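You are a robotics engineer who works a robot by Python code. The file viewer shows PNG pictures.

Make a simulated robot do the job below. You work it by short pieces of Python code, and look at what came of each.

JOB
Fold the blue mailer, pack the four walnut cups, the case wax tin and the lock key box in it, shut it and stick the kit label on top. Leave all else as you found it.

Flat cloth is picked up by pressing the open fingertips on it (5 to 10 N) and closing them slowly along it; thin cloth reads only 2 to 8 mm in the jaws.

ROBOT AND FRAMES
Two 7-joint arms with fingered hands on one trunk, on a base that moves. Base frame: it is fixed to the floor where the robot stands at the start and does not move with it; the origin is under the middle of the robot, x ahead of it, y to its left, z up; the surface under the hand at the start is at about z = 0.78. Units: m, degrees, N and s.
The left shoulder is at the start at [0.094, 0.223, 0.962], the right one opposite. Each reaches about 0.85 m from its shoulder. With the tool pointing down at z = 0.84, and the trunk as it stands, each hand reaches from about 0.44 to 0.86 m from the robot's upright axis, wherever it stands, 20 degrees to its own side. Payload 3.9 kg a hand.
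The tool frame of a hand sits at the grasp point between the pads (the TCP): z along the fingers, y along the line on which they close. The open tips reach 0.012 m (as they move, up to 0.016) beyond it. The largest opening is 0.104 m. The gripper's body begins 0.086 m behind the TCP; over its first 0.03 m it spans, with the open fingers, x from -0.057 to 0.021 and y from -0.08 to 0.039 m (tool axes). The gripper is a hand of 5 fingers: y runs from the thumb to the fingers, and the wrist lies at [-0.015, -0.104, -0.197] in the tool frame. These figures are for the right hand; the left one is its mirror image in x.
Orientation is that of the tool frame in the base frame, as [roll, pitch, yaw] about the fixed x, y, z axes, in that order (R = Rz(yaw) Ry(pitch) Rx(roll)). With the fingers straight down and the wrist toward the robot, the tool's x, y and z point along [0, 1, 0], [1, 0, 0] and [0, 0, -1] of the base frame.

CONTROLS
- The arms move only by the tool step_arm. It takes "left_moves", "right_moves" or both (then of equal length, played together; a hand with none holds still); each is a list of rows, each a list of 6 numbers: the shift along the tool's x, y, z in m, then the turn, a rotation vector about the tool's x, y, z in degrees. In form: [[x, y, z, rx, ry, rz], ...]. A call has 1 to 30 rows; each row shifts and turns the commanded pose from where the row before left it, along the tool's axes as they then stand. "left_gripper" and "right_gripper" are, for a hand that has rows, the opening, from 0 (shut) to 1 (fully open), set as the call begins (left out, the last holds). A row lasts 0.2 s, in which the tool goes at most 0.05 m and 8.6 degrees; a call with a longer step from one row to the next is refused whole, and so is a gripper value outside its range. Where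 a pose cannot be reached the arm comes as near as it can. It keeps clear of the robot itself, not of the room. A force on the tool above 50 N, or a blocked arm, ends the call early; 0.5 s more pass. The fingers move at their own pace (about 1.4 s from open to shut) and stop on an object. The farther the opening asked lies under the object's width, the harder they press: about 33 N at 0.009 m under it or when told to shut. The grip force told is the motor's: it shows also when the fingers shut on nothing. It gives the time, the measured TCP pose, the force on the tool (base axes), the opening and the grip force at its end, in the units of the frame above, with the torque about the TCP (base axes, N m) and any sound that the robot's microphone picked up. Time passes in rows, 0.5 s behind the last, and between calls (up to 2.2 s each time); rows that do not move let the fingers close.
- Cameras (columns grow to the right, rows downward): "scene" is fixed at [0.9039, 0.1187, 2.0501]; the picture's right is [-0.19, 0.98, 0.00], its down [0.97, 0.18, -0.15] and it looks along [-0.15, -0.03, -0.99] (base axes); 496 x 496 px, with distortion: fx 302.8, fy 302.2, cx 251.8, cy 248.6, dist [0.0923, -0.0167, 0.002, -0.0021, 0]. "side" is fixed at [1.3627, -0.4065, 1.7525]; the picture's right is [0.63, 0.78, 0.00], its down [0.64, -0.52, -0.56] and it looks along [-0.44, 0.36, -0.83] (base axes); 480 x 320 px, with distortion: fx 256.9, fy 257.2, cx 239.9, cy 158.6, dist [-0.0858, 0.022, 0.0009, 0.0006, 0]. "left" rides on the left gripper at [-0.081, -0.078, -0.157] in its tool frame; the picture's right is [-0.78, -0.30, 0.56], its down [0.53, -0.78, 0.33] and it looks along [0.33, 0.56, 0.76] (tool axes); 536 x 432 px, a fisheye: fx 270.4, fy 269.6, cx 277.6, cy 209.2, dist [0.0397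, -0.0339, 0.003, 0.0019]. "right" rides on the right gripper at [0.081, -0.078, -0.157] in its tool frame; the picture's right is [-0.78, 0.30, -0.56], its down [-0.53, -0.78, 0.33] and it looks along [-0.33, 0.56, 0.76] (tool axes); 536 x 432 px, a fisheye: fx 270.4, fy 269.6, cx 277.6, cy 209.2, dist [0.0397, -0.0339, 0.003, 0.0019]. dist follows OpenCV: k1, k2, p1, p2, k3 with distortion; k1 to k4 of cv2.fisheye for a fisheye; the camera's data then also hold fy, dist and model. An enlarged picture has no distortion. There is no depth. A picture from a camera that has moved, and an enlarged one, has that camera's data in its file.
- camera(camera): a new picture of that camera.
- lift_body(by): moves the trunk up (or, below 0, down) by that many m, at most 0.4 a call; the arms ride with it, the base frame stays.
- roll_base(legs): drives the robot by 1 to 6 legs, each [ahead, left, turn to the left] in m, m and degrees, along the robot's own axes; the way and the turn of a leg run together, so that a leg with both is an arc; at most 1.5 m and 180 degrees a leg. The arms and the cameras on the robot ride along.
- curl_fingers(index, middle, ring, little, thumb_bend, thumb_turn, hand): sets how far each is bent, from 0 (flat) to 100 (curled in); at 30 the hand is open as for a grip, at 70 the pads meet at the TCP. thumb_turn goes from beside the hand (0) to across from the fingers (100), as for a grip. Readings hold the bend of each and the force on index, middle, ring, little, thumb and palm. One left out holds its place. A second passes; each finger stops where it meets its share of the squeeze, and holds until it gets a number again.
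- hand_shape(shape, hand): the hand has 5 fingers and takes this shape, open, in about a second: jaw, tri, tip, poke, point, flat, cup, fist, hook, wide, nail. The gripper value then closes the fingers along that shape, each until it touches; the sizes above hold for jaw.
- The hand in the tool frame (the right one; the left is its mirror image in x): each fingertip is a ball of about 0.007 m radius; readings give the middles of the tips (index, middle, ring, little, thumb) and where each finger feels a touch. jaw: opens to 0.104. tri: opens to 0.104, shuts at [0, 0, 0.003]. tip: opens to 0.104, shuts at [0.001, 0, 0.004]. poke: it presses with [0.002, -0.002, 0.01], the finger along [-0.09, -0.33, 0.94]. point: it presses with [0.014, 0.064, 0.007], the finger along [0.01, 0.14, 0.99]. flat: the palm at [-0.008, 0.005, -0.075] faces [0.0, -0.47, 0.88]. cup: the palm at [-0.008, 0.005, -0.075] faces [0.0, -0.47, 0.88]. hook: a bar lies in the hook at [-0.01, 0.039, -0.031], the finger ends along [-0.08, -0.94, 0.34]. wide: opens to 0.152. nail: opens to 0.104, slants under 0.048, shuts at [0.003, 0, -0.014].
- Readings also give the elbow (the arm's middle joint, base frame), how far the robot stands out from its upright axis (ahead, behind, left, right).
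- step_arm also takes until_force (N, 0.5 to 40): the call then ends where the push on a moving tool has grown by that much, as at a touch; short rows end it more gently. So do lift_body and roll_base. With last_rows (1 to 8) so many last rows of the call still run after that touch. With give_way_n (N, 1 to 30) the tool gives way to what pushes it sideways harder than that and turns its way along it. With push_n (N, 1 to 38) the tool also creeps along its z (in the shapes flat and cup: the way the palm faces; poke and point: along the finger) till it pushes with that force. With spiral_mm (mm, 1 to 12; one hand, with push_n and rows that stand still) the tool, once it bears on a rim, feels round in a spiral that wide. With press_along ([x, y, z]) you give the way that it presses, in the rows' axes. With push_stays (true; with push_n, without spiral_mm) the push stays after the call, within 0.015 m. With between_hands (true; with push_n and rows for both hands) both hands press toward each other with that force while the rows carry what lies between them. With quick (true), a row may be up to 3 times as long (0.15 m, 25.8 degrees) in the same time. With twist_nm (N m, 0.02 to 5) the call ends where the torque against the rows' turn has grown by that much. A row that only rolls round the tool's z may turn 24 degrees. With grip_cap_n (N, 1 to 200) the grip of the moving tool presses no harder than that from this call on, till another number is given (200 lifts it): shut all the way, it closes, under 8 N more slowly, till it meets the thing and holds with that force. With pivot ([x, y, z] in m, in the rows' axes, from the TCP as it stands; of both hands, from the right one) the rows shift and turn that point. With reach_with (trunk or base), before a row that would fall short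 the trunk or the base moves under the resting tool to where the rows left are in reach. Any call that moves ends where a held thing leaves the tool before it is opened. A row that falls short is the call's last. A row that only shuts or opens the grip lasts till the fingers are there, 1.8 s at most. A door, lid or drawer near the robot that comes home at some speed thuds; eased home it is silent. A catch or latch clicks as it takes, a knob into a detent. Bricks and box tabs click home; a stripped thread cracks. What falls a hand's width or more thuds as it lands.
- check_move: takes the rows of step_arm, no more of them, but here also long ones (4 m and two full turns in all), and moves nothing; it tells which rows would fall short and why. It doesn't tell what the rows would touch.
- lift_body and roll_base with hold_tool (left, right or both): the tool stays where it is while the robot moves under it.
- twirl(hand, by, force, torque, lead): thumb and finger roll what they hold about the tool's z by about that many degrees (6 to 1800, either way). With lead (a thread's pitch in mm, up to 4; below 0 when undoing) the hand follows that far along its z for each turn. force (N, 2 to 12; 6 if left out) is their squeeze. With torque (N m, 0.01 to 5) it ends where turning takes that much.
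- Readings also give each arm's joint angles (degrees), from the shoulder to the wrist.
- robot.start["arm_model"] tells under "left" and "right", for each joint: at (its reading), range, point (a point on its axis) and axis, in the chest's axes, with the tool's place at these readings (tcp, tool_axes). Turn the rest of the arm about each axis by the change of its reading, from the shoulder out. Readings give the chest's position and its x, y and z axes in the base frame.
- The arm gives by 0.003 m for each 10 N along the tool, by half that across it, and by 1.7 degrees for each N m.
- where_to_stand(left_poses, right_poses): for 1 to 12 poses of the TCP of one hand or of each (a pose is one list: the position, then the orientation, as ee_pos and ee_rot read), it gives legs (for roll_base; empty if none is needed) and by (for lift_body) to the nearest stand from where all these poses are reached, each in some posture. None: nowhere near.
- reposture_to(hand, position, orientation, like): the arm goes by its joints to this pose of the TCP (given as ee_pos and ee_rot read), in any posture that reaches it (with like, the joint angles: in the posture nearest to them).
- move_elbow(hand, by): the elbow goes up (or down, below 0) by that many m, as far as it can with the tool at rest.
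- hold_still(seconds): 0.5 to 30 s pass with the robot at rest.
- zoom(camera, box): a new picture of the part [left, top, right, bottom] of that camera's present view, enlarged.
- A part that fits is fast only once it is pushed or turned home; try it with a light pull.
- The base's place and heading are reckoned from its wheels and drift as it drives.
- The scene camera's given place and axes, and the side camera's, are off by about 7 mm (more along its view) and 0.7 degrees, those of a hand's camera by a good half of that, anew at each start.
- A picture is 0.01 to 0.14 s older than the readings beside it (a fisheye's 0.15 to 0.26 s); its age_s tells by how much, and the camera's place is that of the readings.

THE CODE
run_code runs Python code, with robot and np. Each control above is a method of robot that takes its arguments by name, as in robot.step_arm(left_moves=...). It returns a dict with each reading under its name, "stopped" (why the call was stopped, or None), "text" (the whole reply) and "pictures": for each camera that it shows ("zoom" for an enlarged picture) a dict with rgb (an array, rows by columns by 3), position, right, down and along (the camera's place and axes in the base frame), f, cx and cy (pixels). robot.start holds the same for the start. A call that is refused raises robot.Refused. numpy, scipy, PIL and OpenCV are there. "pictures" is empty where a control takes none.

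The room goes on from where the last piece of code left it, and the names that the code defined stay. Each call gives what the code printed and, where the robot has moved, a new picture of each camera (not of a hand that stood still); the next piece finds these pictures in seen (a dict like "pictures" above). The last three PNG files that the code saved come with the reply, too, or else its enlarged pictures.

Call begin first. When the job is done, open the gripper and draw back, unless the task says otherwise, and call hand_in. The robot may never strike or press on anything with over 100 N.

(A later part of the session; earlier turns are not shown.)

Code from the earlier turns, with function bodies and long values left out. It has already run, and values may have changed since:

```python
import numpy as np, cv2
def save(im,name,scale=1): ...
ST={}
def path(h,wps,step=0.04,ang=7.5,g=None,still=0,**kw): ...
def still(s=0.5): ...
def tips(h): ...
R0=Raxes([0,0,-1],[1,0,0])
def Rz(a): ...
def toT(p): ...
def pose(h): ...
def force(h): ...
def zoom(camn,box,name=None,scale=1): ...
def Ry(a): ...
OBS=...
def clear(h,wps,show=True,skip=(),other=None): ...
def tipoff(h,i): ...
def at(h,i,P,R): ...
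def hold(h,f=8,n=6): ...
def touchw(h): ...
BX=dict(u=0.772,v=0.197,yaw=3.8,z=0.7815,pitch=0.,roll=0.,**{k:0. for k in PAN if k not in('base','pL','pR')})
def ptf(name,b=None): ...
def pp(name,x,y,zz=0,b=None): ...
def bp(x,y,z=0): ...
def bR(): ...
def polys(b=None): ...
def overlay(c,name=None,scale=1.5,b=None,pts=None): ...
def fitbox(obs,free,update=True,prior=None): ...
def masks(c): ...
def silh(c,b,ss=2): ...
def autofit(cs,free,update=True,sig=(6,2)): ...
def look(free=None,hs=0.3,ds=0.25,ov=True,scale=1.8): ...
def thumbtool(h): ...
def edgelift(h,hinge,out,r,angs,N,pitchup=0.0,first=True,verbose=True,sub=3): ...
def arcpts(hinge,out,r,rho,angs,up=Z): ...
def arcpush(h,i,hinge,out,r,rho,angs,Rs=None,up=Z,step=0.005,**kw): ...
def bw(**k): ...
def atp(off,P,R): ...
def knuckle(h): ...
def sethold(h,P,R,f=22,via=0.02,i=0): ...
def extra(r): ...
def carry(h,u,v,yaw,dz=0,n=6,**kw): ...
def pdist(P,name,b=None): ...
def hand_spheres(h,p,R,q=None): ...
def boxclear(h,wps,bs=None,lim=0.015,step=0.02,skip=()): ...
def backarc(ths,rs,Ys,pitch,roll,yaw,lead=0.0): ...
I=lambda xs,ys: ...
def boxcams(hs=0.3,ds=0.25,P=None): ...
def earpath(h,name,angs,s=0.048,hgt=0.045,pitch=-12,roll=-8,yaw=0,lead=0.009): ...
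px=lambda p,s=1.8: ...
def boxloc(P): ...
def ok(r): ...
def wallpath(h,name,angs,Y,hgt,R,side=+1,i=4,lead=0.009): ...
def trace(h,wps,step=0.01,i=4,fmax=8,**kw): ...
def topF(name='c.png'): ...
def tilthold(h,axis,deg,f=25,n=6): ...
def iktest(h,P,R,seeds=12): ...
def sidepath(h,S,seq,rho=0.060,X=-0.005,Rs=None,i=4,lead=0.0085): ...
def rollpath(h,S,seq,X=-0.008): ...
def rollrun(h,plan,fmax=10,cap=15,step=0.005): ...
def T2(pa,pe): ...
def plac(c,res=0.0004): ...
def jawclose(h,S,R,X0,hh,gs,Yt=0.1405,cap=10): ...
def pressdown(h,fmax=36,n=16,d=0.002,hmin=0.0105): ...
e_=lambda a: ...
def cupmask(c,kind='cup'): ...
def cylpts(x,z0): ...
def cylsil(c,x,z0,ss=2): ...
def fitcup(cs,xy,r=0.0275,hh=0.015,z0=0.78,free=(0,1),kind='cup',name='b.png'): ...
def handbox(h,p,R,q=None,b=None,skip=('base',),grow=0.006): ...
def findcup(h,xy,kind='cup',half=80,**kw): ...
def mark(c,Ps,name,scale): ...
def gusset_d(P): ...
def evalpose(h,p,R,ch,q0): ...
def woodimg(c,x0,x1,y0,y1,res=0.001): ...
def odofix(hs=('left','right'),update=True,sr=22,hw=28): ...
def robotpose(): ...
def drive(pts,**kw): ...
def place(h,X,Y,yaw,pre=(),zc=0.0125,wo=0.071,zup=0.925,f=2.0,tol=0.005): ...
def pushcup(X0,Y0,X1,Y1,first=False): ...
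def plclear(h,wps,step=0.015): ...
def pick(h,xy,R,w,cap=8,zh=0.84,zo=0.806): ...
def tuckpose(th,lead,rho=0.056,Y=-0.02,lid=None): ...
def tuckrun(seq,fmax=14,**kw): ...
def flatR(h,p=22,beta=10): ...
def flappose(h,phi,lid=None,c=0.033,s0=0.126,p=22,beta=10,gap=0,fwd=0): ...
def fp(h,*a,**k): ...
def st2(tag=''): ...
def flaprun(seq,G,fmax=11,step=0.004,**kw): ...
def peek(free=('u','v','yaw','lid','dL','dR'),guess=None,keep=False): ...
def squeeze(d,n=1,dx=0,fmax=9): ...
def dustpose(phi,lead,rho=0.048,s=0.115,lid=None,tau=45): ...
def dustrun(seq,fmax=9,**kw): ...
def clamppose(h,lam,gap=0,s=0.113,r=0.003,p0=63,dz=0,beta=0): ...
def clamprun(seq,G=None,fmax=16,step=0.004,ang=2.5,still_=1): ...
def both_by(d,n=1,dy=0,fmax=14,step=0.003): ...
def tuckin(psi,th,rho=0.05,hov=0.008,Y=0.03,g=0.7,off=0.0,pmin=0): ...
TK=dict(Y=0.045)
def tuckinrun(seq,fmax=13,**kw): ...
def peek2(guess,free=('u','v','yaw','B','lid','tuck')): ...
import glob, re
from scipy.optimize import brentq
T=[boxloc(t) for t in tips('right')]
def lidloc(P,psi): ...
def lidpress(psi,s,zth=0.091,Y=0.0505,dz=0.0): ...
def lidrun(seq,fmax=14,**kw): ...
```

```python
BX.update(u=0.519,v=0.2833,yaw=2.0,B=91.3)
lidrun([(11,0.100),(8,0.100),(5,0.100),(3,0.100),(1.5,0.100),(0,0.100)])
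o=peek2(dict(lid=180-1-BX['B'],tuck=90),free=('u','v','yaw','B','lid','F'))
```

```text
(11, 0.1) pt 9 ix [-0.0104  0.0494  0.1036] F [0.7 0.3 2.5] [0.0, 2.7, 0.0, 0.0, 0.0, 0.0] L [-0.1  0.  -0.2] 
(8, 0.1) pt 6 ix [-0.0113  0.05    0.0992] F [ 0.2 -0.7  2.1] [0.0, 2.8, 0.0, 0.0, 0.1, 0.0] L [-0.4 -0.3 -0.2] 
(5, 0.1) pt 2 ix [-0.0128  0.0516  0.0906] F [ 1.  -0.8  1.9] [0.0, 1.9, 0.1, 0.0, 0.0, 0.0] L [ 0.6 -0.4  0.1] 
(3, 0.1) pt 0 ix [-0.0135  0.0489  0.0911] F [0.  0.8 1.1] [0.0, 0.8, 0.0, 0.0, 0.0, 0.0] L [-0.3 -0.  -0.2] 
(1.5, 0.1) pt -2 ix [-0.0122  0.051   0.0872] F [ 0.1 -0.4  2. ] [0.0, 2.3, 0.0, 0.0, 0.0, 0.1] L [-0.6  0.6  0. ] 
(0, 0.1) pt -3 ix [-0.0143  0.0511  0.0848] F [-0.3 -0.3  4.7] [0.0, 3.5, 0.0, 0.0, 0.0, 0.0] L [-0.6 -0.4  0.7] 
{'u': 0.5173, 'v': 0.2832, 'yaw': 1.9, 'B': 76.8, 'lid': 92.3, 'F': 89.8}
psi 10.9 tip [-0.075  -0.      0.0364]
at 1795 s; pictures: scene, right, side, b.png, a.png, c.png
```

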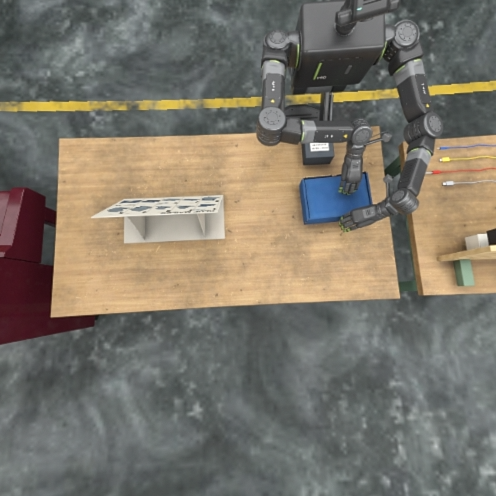

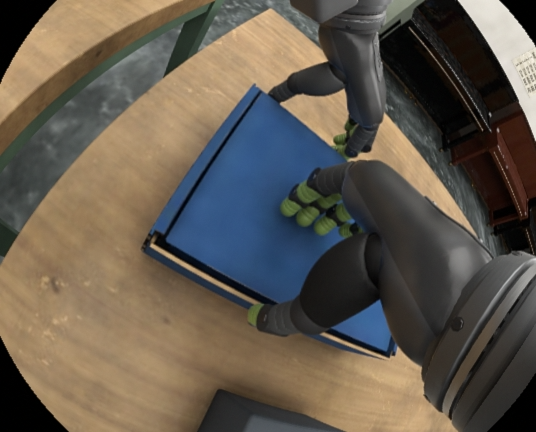

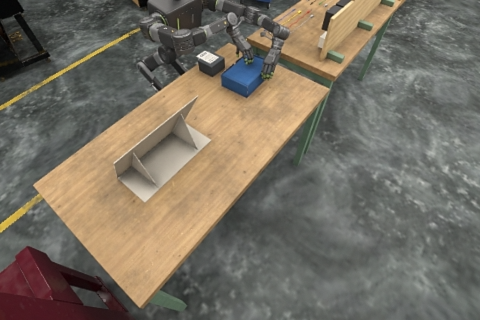

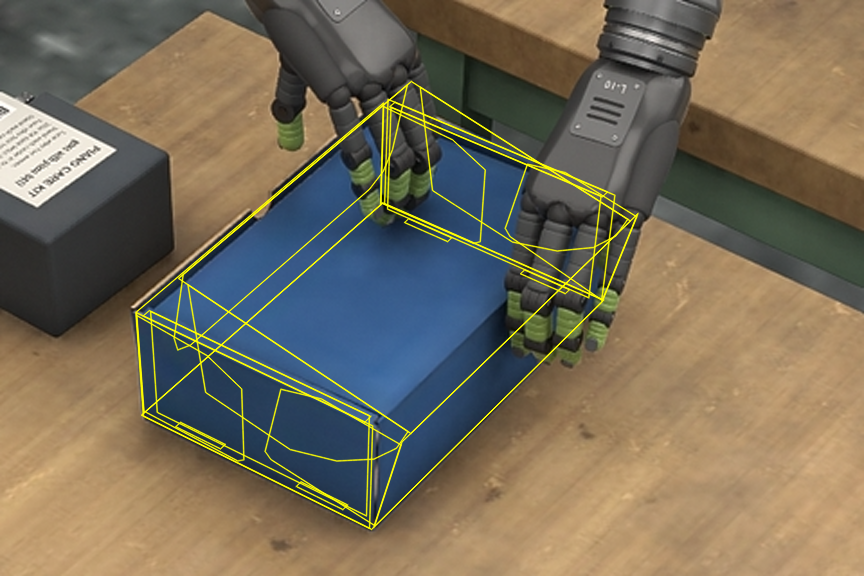

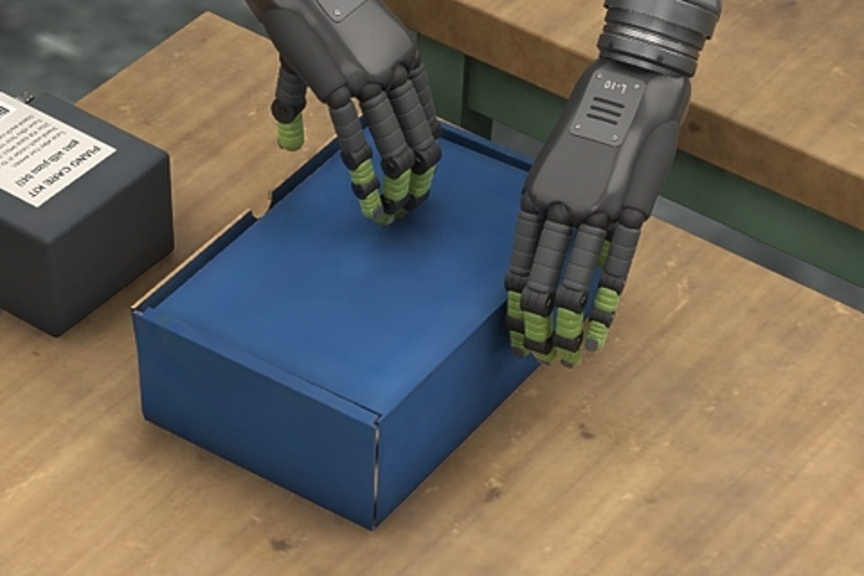

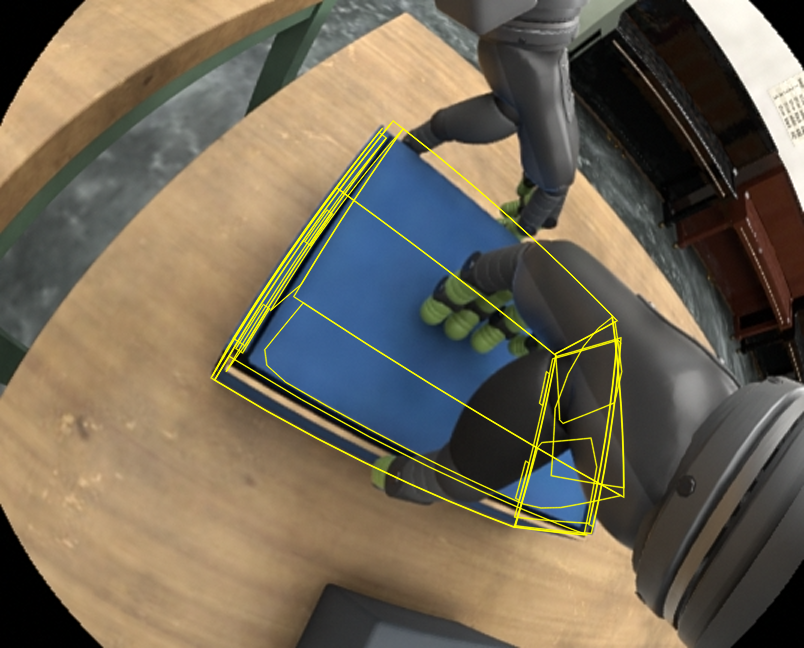

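```python
print([k for k in ST.keys() if 'sound' in k.lower() or 'mic' in k.lower()])
r=hold('right',7,8); print(r['text'][:1500])
print(boxloc(tips('right')[1]).round(4))
r=still(20); print(boxloc(tips('right')[1]).round(4),force('right'))
c=zoom('right',[120,70,420,380]); save(c,'a.png',1.3)
```

```text
[]
R p=[0.4597 0.3275 0.8726] z=[-0.05 -0.   -1.  ] y=[ 1.    0.04 -0.05] F=[1.8 0.5 7.9] w=0.0710 g=0.0 ff=[0.1, 8.2, 0.0, 0.0, 0.0, 0.0] q=[110  11 -94 100  64 -85  89]
t: 1797.0
left_ee_pos: [0.5295, 0.4709, 0.8371]
left_ee_rot: [180.0, -4.3, 17.4]
left_wrist_force: [0.2, -0.2, -0.7]
left_mean force: [-0.09, -0.16, 0.27]
left_torque: [-0.02, -0.01, -0.01]
left_grip_width: 0.0837
left_finger_force: 0.1
left_shape: jaw
left_bend: [38.0, 38.0, 38.0, 38.0, 38.0, 98.0]
left_finger forces: [0.0, 0.0, 0.1, 0.0, 0.0, 0.1]
left_fingertips: [[-0.0055, 0.0488, 0.0038], [0.0114, 0.0498, 0.0037], [0.0282, 0.0496, 0.0004], [0.0433, 0.0488, -0.0152], [-0.0009, -0.0495, 0.0034]]
left_joint angles: [91.5, 15.8, -65.6, 46.6, 97.7, -76.1, -60.6]
left_elbow: [0.2009, 0.6252, 0.9949]
right_ee_pos: [0.3767, 0.4197, 0.8726]
right_ee_rot: [-177.4, 0.0, 104.8]
right_wrist_force: [1.6, 0.9, 7.9]
right_mean force: [1.02, 0.83, 6.17]
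right_still pressing with: 7
right_torque: [0.02, -0.39, 0.03]
right_grip_width: 0.071
right_finger_force: 0.0
right_shape: jaw
right_bend: [42.0, 42.0, 42.0, 42.0, 43.0, 99.0]
right_finger forces: [0.1, 8.2, 0.0, 0.0, 0.0, 0.0]
right_fingertips: [[0.0055, 0.0444, 0.0044], [-0.0108, 0.0433, 0.0037], [-0.027, 0.0438, 0.0001], [-0.0423, 0.0453, -0.0136], [0.0, -0.0444, 0.0028]]
right_touch: [-, [-0.0088, 0.0436, 0.0119], -, -, -]
right_joint angles: [110.0, 11.2, -93.5, 100.3, 64.3, -85.1, 88.6]
right_elbow: [0.3267, 0.0782, 1.0886]
right joints allow a turn about the tool's z of: [100.0, -160.0]
trunk travel left (down, up): [-0.163, 0.229]
robot x, y, heading: [-0.1081, 0.2586, 12.3]
stands out: [0.725, 0.427, 0.372, 0.318]
chest position
[-0.0146  0.0356  0.0854]
[-0.0155  0.0346  0.0848] [-0.1852 -0.3684  6.2   ]
at 1817 s; pictures: scene, side, a.png
```

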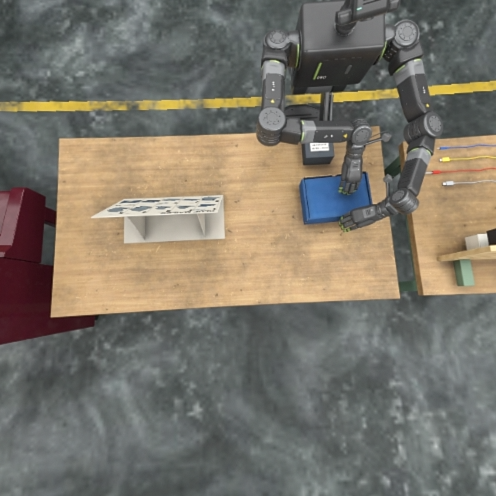

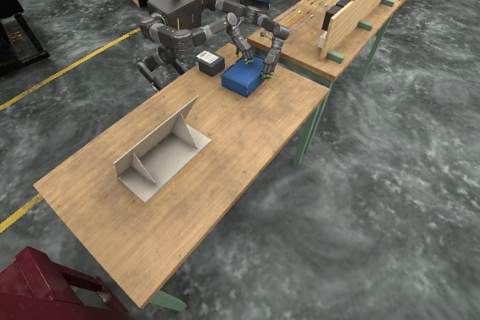

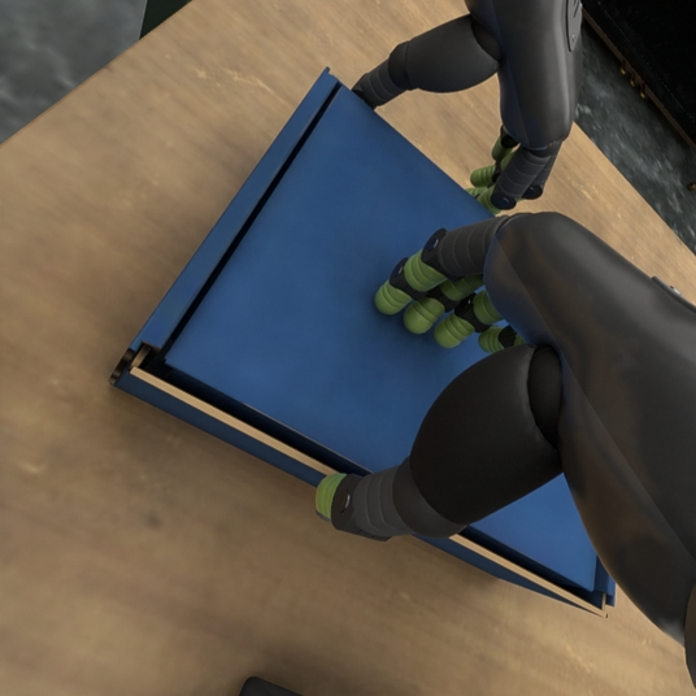

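```python
p,R=pose('right')
for dz in (0.002,0.004,0.006,0.009,0.014):
    r=path('right',[(p+[0,0,dz],R)],step=0.002,still=2,quiet=True); print(dz,boxloc(tips('right')[1]).round(4),force('right').round(1),ST['right_finger forces'])
r=path('right',[(p+[0,0,0.05],R)],step=0.01,still=3,quiet=True)
still(2)
BX.update(u=0.5185,v=0.2833,yaw=1.9,B=90.5,lid=89,tuck=90,F=87)
cs=look(ov=False)
```

```text
0.002 [-0.0155  0.0361  0.0858] [1.3 0.5 4.6] [0.0, 4.1, 0.0, 0.1, 0.1, 0.0]
0.004 [-0.0165  0.0338  0.0844] [1.6 1.1 2.2] [0.1, 2.4, 0.0, 0.0, 0.0, 0.1]
0.006 [-0.0169  0.0342  0.0903] [ 0.   0.5 -0.5] [0.0, 0.0, 0.0, 0.0, 0.0, 0.0]
0.009 [-0.0169  0.0344  0.0929] [0.4 0.  0. ] [0.0, 0.0, 0.0, 0.1, 0.0, 0.1]
0.014 [-0.0157  0.0353  0.0982] [-0.1  0.4 -0.6] [0.0, 0.1, 0.0, 0.0, 0.0, 0.1]
at 1826 s; pictures: scene, right, side, a.png, b.png
```

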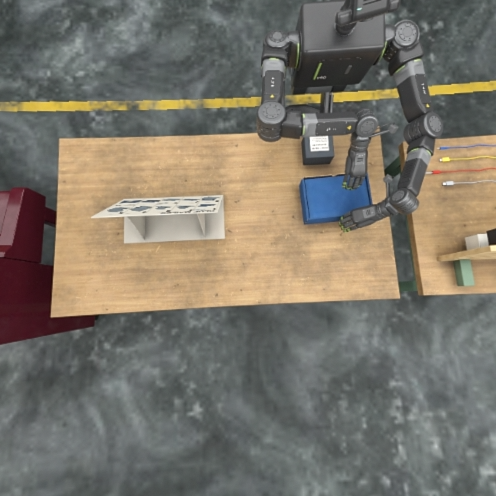

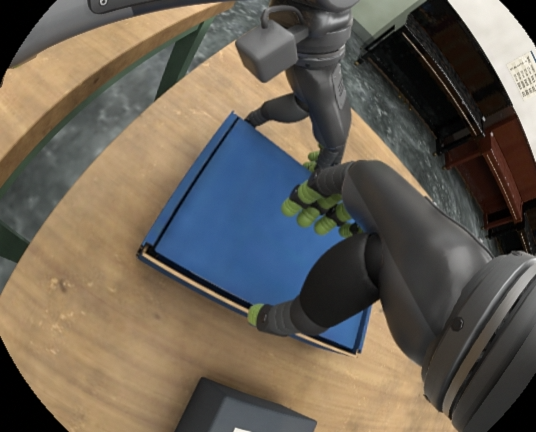

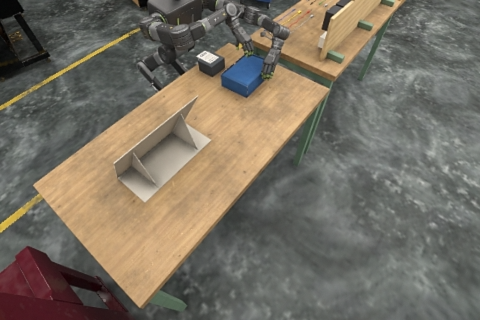

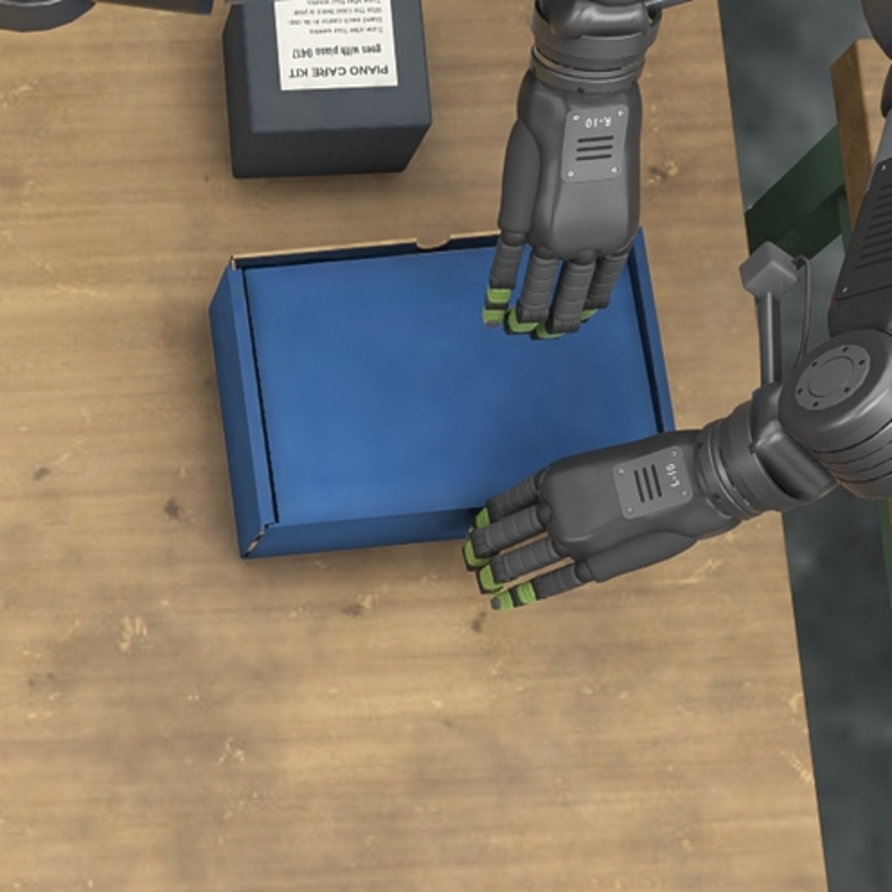

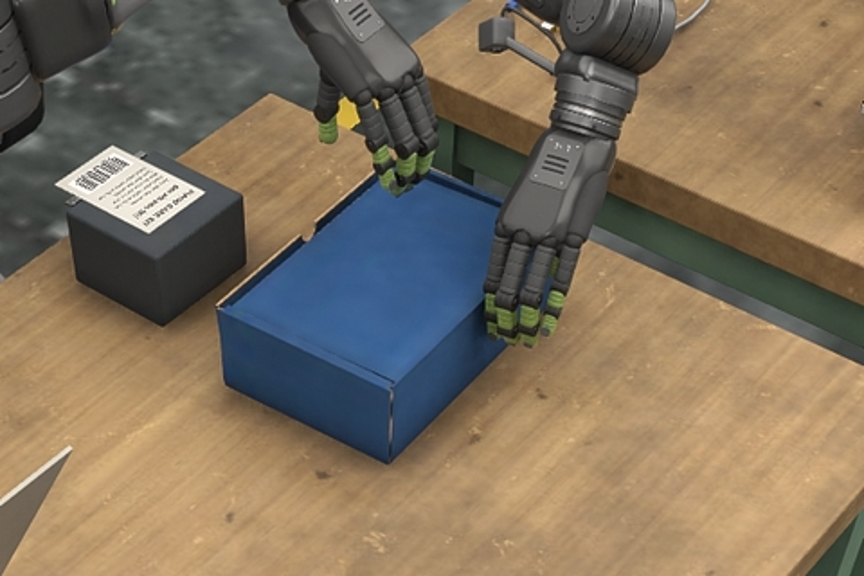

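```python
R=bR()@Ry(-24)@R0
w1=at('right',4,bp(-0.112,0.045,0.11),R); w2=at('right',4,bp(-0.112,0.045,0.066),R)
clear('right',[w1,w2])
r=path('right',[w1,w2],step=0.01,still=2)
print(np.round([boxloc(t) for t in tips('right')],4))
for X in (-0.106,-0.103,-0.101,-0.099,-0.097,-0.095,-0.093,-0.091):
    r=path('right',[at('right',4,bp(X,0.045,0.066),R)],step=0.002,still=2,quiet=True); F=force('right')@bR()
    print(X,boxloc(tips('right')[4]).round(4),F.round(1),ST['right_finger forces'],(force('left')@bR()).round(1),ST['left_finger forces'])
    if ST['right_finger forces'][4]>3.5: break
cs=look(ov=False)
```

```text
right clear {} ik err 0.000 0.0 [ 111.    9. -105.  118.   35.  -95.  112.]
R p=[0.4431 0.3266 0.8699] z=[ 0.4   0.01 -0.92] y=[0.92 0.03 0.4 ] F=[-0.4  1.1  0.3] w=0.0712 g=0.0 ff=[0.0, 0.0, 0.1, 0.1, 0.0, 0.0] q=[ 110    9 -104  118   35  -95  112]
[[-0.0319  0.0505  0.1021]
 [-0.0329  0.0346  0.1019]
 [-0.0338  0.0186  0.1058]
 [-0.038   0.0033  0.119 ]
 [-0.1135  0.0459  0.0681]]
-0.106 [-0.1065  0.0432  0.0657] [-0.  -0.5  1.1] [0.0, 0.0, 0.0, 0.0, 0.0, 0.1] [-0.6  0.2  0.4] [0.1, 0.0, 0.1, 0.0, 0.1, 0.0]
-0.103 [-0.102   0.0458  0.0646] [-0.   0.2 -0.3] [0.0, 0.0, 0.0, 0.0, 0.1, 0.1] [ 0.2  0.1 -0.8] [0.0, 0.0, 0.0, 0.1, 0.0, 0.1]
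-0.101 [-0.1001  0.0446  0.067 ] [-0.5 -0.9 -0.1] [0.0, 0.0, 0.0, 0.0, 0.0, 0.0] [0.2 0.6 0.2] [0.0, 0.0, 0.1, 0.0, 0.0, 0.0]
-0.099 [-0.0999  0.0448  0.0674] [-0.8 -0.1  0.1] [0.0, 0.0, 0.1, 0.0, 0.1, 0.0] [ 0.2 -0.7 -1.6] [0.0, 0.1, 0.0, 0.0, 0.1, 0.0]
-0.097 [-0.0976  0.0451  0.0662] [-0.6 -0.   0.6] [0.0, 0.0, 0.1, 0.0, 0.2, 0.0] [-0.1  0.4  0. ] [0.0, 0.0, 0.1, 0.0, 0.1, 0.1]
-0.095 [-0.0933  0.0452  0.0642] [-1.1  0.6  0.5] [0.1, 0.0, 0.0, 0.1, 0.7, 0.1] [ 0.3  0.2 -0.2] [0.1, 0.0, 0.1, 0.0, 0.1, 0.1]
-0.093 [-0.0958  0.0444  0.0658] [-1.2 -0.5 -0.6] [0.1, 0.1, 0.0, 0.0, 0.9, 0.0] [ 0.1 -0.9 -0.4] [0.2, 0.1, 0.0, 0.1, 0.0, 0.1]
-0.091 [-0.0906  0.044   0.0665] [-3.5  0.6 -0.8] [0.1, 0.0, 0.0, 0.1, 2.9, 0.1] [3.2 0.1 0.3] [1.7, 0.0, 0.0, 0.0, 0.9, 0.0]
at 1836 s; pictures: scene, right, side, a.png, b.png
```

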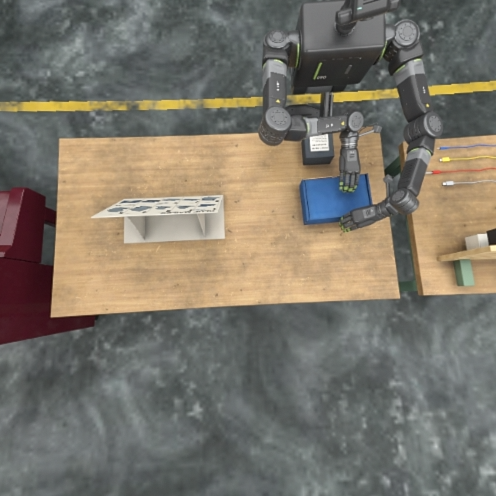

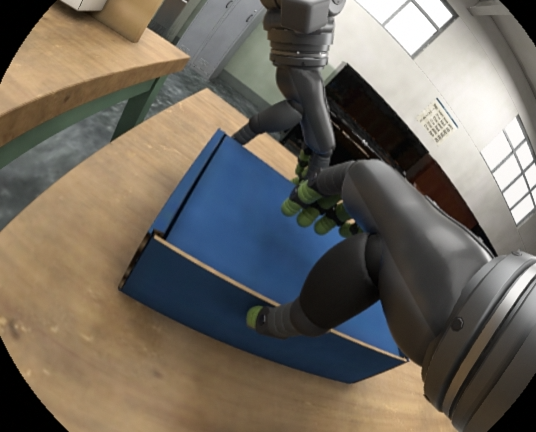

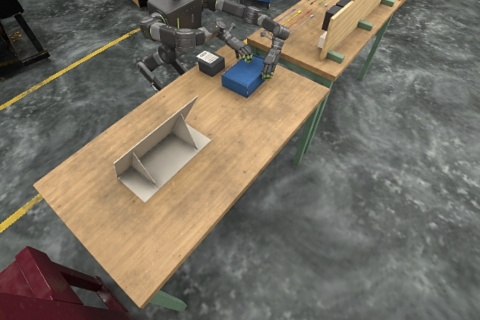

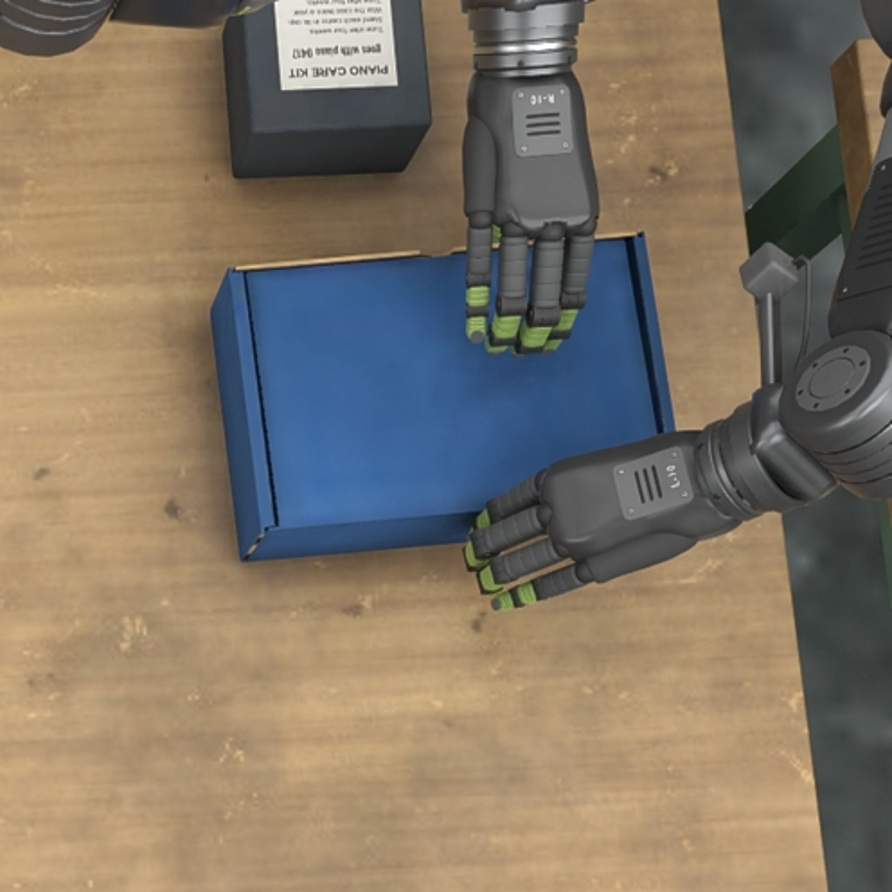

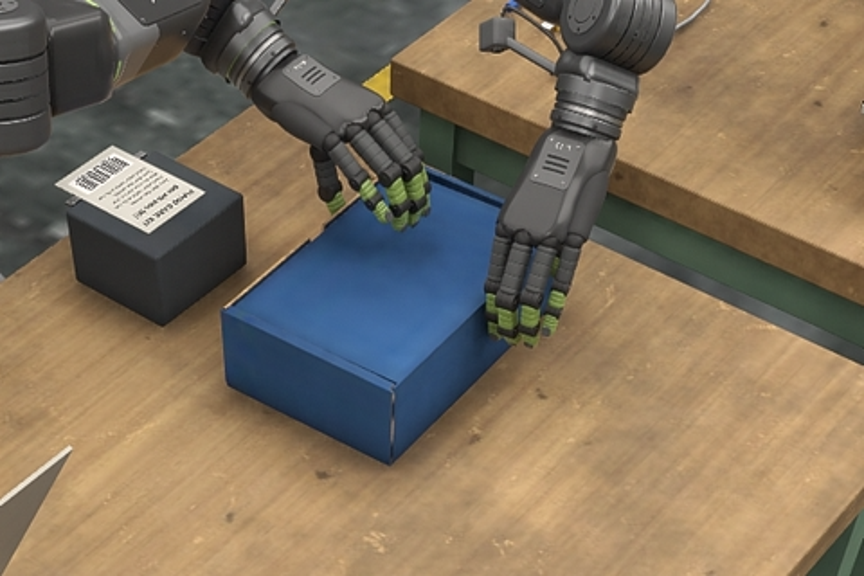

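```python
still(25); print(force('right'),force('left'))
r=path('right',[at('right',4,bp(-0.098,0.045,0.066),R)],step=0.002,still=1,quiet=True); print(force('right'))
r=path('right',[at('right',4,bp(-0.112,0.045,0.068),R),at('right',4,bp(-0.115,0.03,0.16),R)],step=0.008,still=1)
p,RL=pose('left')
wl=[(p+bR()@np.array([0.015,0,0]),RL),(p+bR()@np.array([0.018,0,0.13]),RL)]
clear('left',wl)
r=path('left',wl,step=0.01,still=3)
still(2)
cs=look(ov=False)
```

```text
[-3.5386 -1.1526 -1.1   ] [ 3.0466 -0.5818 -0.2   ]
[0.3365 0.1294 0.2   ]
R p=[0.4375 0.3113 0.9601] z=[ 0.41  0.02 -0.91] y=[0.91 0.03 0.41] F=[ 0.  -0.7 -0.6] w=0.0734 g=0.0 ff=[0.0, 0.0, 0.0, 0.1, 0.0, 0.1] q=[120  13 -95 121  47 -96 105]
left clear {'arm': (0.031, 'upper-cam')} ik err 0.000 0.0 [108.   3. -64.  17. 100. -88. -70.]
L p=[0.6383 0.3439 0.9669] z=[ 0.08  0.01 -1.  ] y=[ 0.08 -1.    0.  ] F=[-0.1  0.2  1. ] w=0.0833 g=0.2 ff=[0.0, 0.0, 0.0, 0.0, 0.1, 0.0] q=[107   5 -61  22  97 -89 -67]
at 1872 s; pictures: scene, right, left, side, a.png, b.png
```

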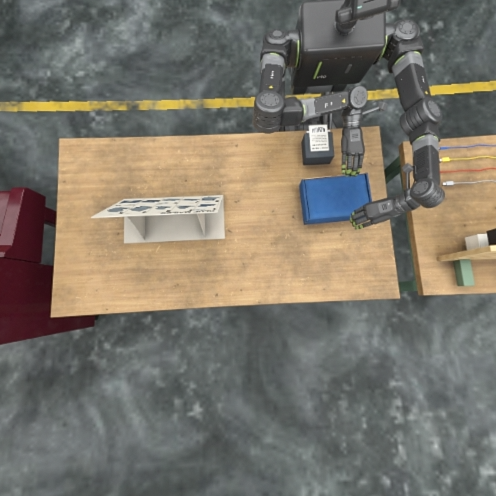

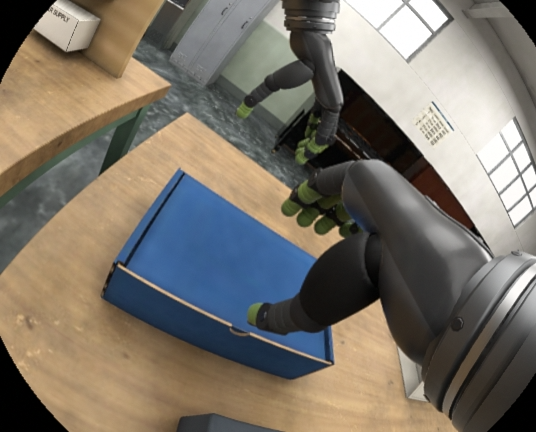

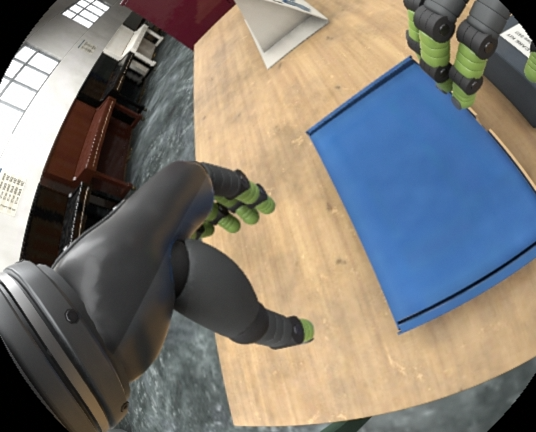

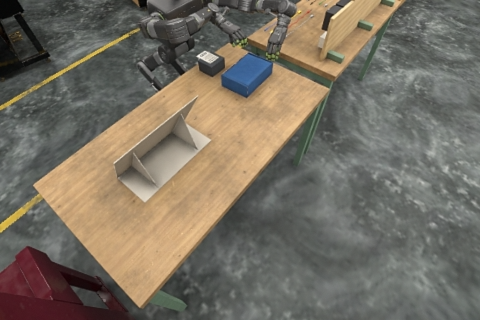

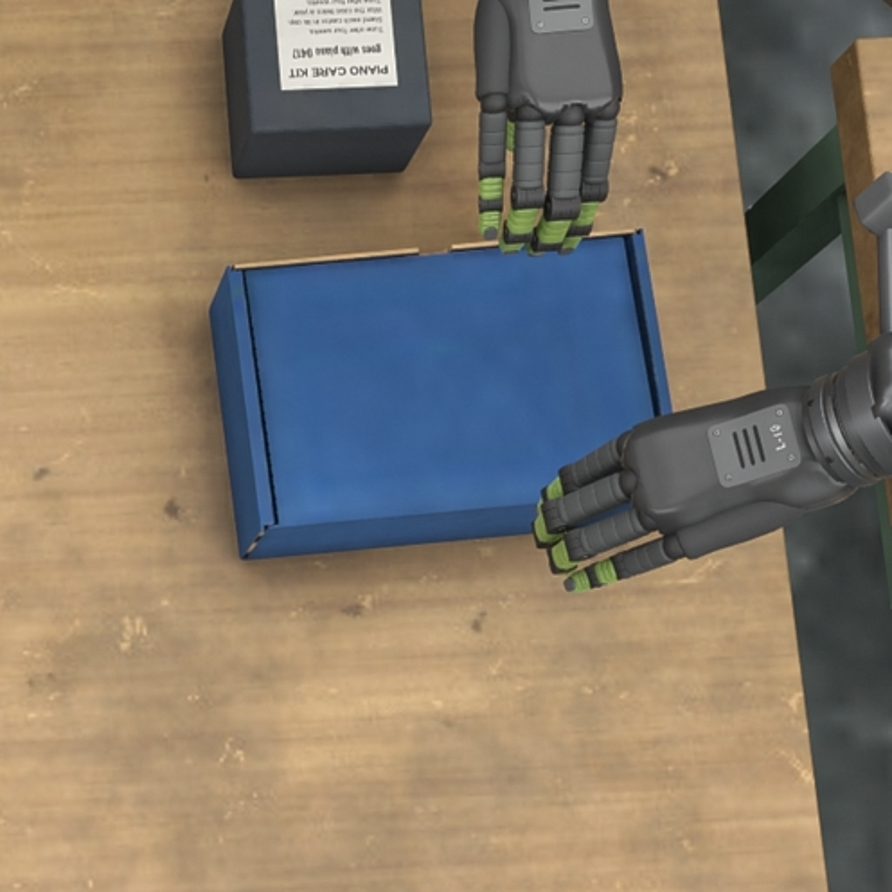

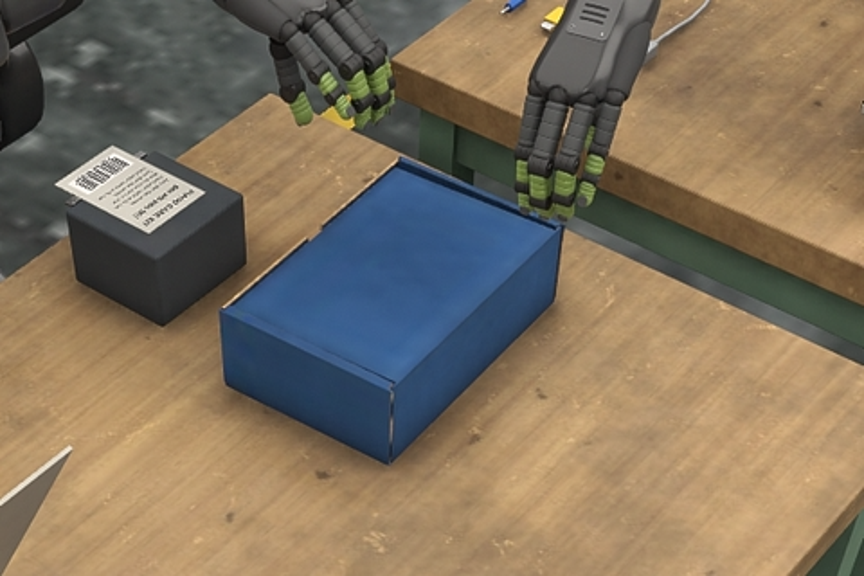

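```python
BX.update(u=0.519,v=0.2833,yaw=2.0,B=90,lid=90,tuck=90,F=90)
cs=boxcams(0.28,0.18); autofit(cs,['u','v','yaw'],sig=(4,2)); overlay(cs[0],'a.png',1.8); overlay(cs[1],'b.png',1.8)
print(OBS.keys()); print(robotpose())
wl=[(np.array([0.58,0.42,1.02]),Rz(-50)@Ry(-20)@R0),(np.array([0.50,0.47,1.03]),Rz(-10)@Ry(-40)@R0)]
wr=[(np.array([0.42,0.12,1.0]),Ry(-40)@R0)]
clear('right',wr); clear('left',wl,other=wr[-1])
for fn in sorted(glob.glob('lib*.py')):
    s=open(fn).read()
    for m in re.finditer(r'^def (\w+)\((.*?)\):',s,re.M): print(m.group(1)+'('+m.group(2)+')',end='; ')
```

```text
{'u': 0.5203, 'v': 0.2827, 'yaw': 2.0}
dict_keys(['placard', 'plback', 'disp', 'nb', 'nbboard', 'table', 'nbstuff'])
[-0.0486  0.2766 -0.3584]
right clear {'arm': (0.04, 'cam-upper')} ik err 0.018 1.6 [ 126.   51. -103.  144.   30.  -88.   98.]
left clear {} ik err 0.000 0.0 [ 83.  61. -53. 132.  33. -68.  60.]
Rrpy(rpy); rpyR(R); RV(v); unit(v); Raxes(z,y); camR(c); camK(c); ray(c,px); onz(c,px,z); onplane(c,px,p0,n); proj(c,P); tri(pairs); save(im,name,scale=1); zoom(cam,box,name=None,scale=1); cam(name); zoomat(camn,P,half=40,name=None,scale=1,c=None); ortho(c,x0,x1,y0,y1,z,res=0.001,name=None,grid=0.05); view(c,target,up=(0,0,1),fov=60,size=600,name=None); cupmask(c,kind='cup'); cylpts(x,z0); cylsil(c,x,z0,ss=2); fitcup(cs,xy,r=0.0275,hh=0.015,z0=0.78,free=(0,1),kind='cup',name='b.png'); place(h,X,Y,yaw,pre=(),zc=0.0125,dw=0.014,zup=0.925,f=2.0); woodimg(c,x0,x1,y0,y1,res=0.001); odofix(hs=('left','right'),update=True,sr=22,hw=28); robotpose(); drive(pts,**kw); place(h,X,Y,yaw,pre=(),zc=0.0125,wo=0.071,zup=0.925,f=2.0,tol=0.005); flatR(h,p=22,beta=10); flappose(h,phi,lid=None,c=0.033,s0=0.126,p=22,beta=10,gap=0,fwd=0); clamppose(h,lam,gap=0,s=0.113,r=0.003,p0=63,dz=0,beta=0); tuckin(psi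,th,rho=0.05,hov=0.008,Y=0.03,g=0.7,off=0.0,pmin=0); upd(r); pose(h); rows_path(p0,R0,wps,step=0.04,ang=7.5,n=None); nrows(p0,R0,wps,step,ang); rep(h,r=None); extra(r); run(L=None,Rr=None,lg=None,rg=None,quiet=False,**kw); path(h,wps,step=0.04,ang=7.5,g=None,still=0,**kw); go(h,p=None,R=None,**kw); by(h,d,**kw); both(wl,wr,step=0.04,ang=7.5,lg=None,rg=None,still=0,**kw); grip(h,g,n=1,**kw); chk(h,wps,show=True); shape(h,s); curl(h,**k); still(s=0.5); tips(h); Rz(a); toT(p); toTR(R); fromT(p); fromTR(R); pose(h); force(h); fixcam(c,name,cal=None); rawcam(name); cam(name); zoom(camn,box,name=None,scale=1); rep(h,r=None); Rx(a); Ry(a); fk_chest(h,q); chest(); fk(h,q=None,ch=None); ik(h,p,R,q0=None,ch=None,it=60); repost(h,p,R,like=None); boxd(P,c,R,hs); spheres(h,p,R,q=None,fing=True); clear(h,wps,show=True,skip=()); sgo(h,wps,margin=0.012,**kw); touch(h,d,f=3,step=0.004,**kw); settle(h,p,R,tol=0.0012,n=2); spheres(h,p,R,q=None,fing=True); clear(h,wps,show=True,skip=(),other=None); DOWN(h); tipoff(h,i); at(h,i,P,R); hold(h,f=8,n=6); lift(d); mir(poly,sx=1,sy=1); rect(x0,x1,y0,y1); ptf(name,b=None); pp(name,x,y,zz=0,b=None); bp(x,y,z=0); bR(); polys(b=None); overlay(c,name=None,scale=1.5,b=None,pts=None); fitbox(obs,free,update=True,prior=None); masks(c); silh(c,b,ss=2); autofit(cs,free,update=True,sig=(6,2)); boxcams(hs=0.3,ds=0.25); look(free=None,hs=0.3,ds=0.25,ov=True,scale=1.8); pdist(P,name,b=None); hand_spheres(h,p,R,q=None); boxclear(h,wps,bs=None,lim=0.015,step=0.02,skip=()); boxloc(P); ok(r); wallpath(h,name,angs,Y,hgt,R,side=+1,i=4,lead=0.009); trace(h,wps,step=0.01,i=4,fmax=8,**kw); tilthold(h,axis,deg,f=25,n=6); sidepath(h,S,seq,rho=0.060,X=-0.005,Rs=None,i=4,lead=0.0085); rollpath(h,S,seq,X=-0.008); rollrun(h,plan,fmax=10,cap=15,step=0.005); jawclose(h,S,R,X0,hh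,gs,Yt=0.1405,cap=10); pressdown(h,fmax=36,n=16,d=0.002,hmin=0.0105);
at 1872 s; pictures: a.png, b.png
```

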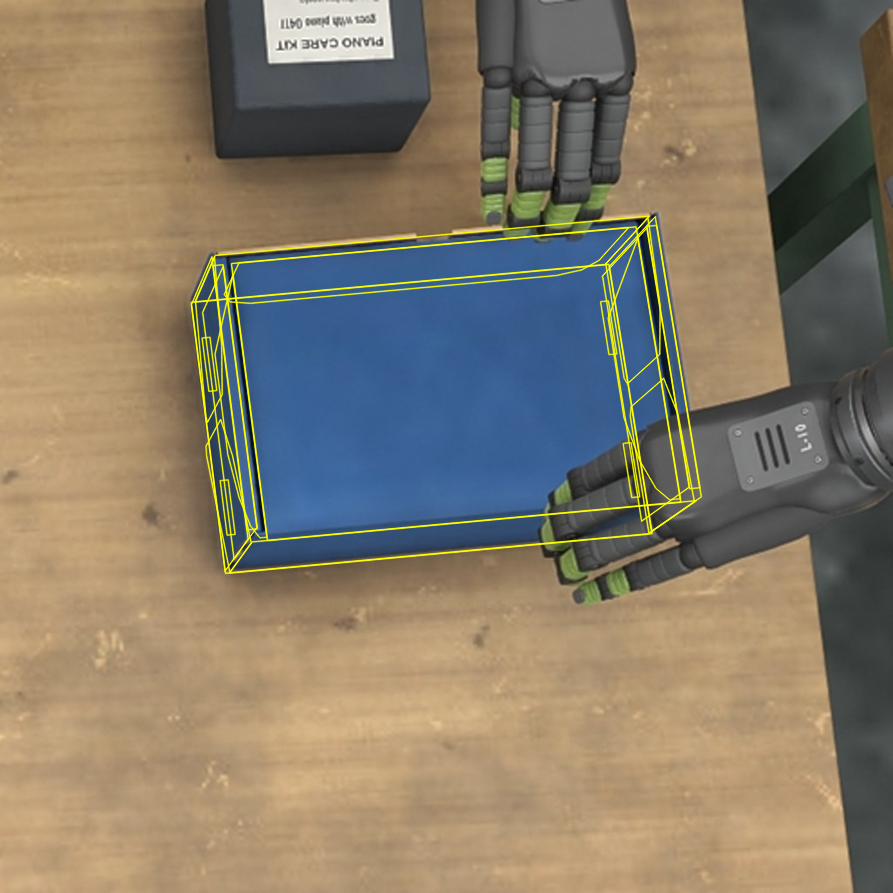

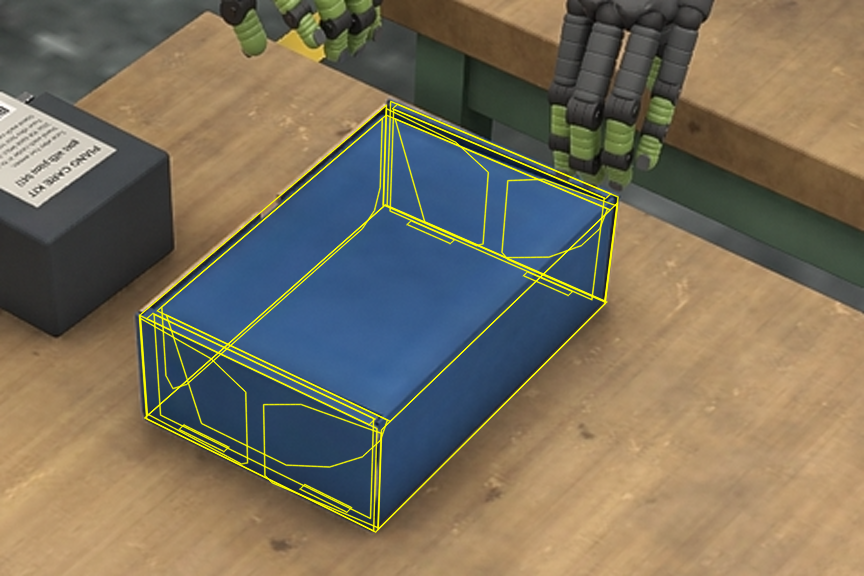

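```python
wr=[(np.array([0.46,0.26,0.99]),Ry(-30)@R0),(np.array([0.50,0.12,1.0]),Ry(-45)@R0)]
wl=[(np.array([0.60,0.40,1.02]),Rz(-55)@Ry(-20)@R0),(np.array([0.54,0.45,1.03]),Rz(-5)@Ry(-45)@R0)]
clear('right',wr); r=path('right',wr,step=0.03,ang=6)
clear('left',wl); r=path('left',wl,step=0.03,ang=6)
drive([(-0.25,0.277,0)]); still(0.6); print(odofix()); print(robotpose())
for h in ('left','right'): print(h,pose(h)[0],ST[h+'_joint angles'])
print(toT(ST['chest position']))
```

```text
right clear {'arm': (0.04, 'cam-upper')} ik err 0.000 0.0 [ 121.   50. -108.  135.   15.  -80.   99.]
R p=[0.5003 0.1208 1.    ] z=[ 0.71 -0.   -0.71] y=[ 0.71 -0.    0.71] F=[ 0.2  0.1 -0.7] w=0.0734 g=0.0 ff=[0.1, 0.0, 0.1, 0.1, 0.0, 0.1] q=[ 122   50 -106  135   16  -81   98]
left clear {} ik err 0.000 0.0 [ 85.  52. -59. 127.  19. -72.  65.]
L p=[0.5389 0.4501 1.0285] z=[ 0.7  -0.06 -0.71] y=[ 0.71 -0.06  0.71] F=[0.6 0.4 1. ] w=0.0833 g=0.2 ff=[0.1, 0.1, 0.0, 0.0, 0.0, 0.0] q=[ 82  52 -56 127  19 -73  64]
stopped None [-0.2496  0.2764  0.2416]
left 48 matches [-0.001  0.004]
right 143 matches [0. 0.]
odo shift [-0.0004  0.0005] at [0.4286 0.1299] turn 0.08 rms 0.5
[-0.0004  0.0005  0.0803]
[-0.2502  0.276   0.322 ]
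left [0.3347 0.4529 1.0296] [82.4, 51.8, -56.2, 127.1, 19.0, -73.0, 64.1]
right [0.2978 0.1237 1.0002] [121.3, 50.0, -106.4, 135.0, 15.8, -80.9, 98.3]
[-0.2261  0.2745  1.0454]
at 1882 s; pictures: scene, right, left, side, 1996_zoom.png, 1998_zoom.png
```

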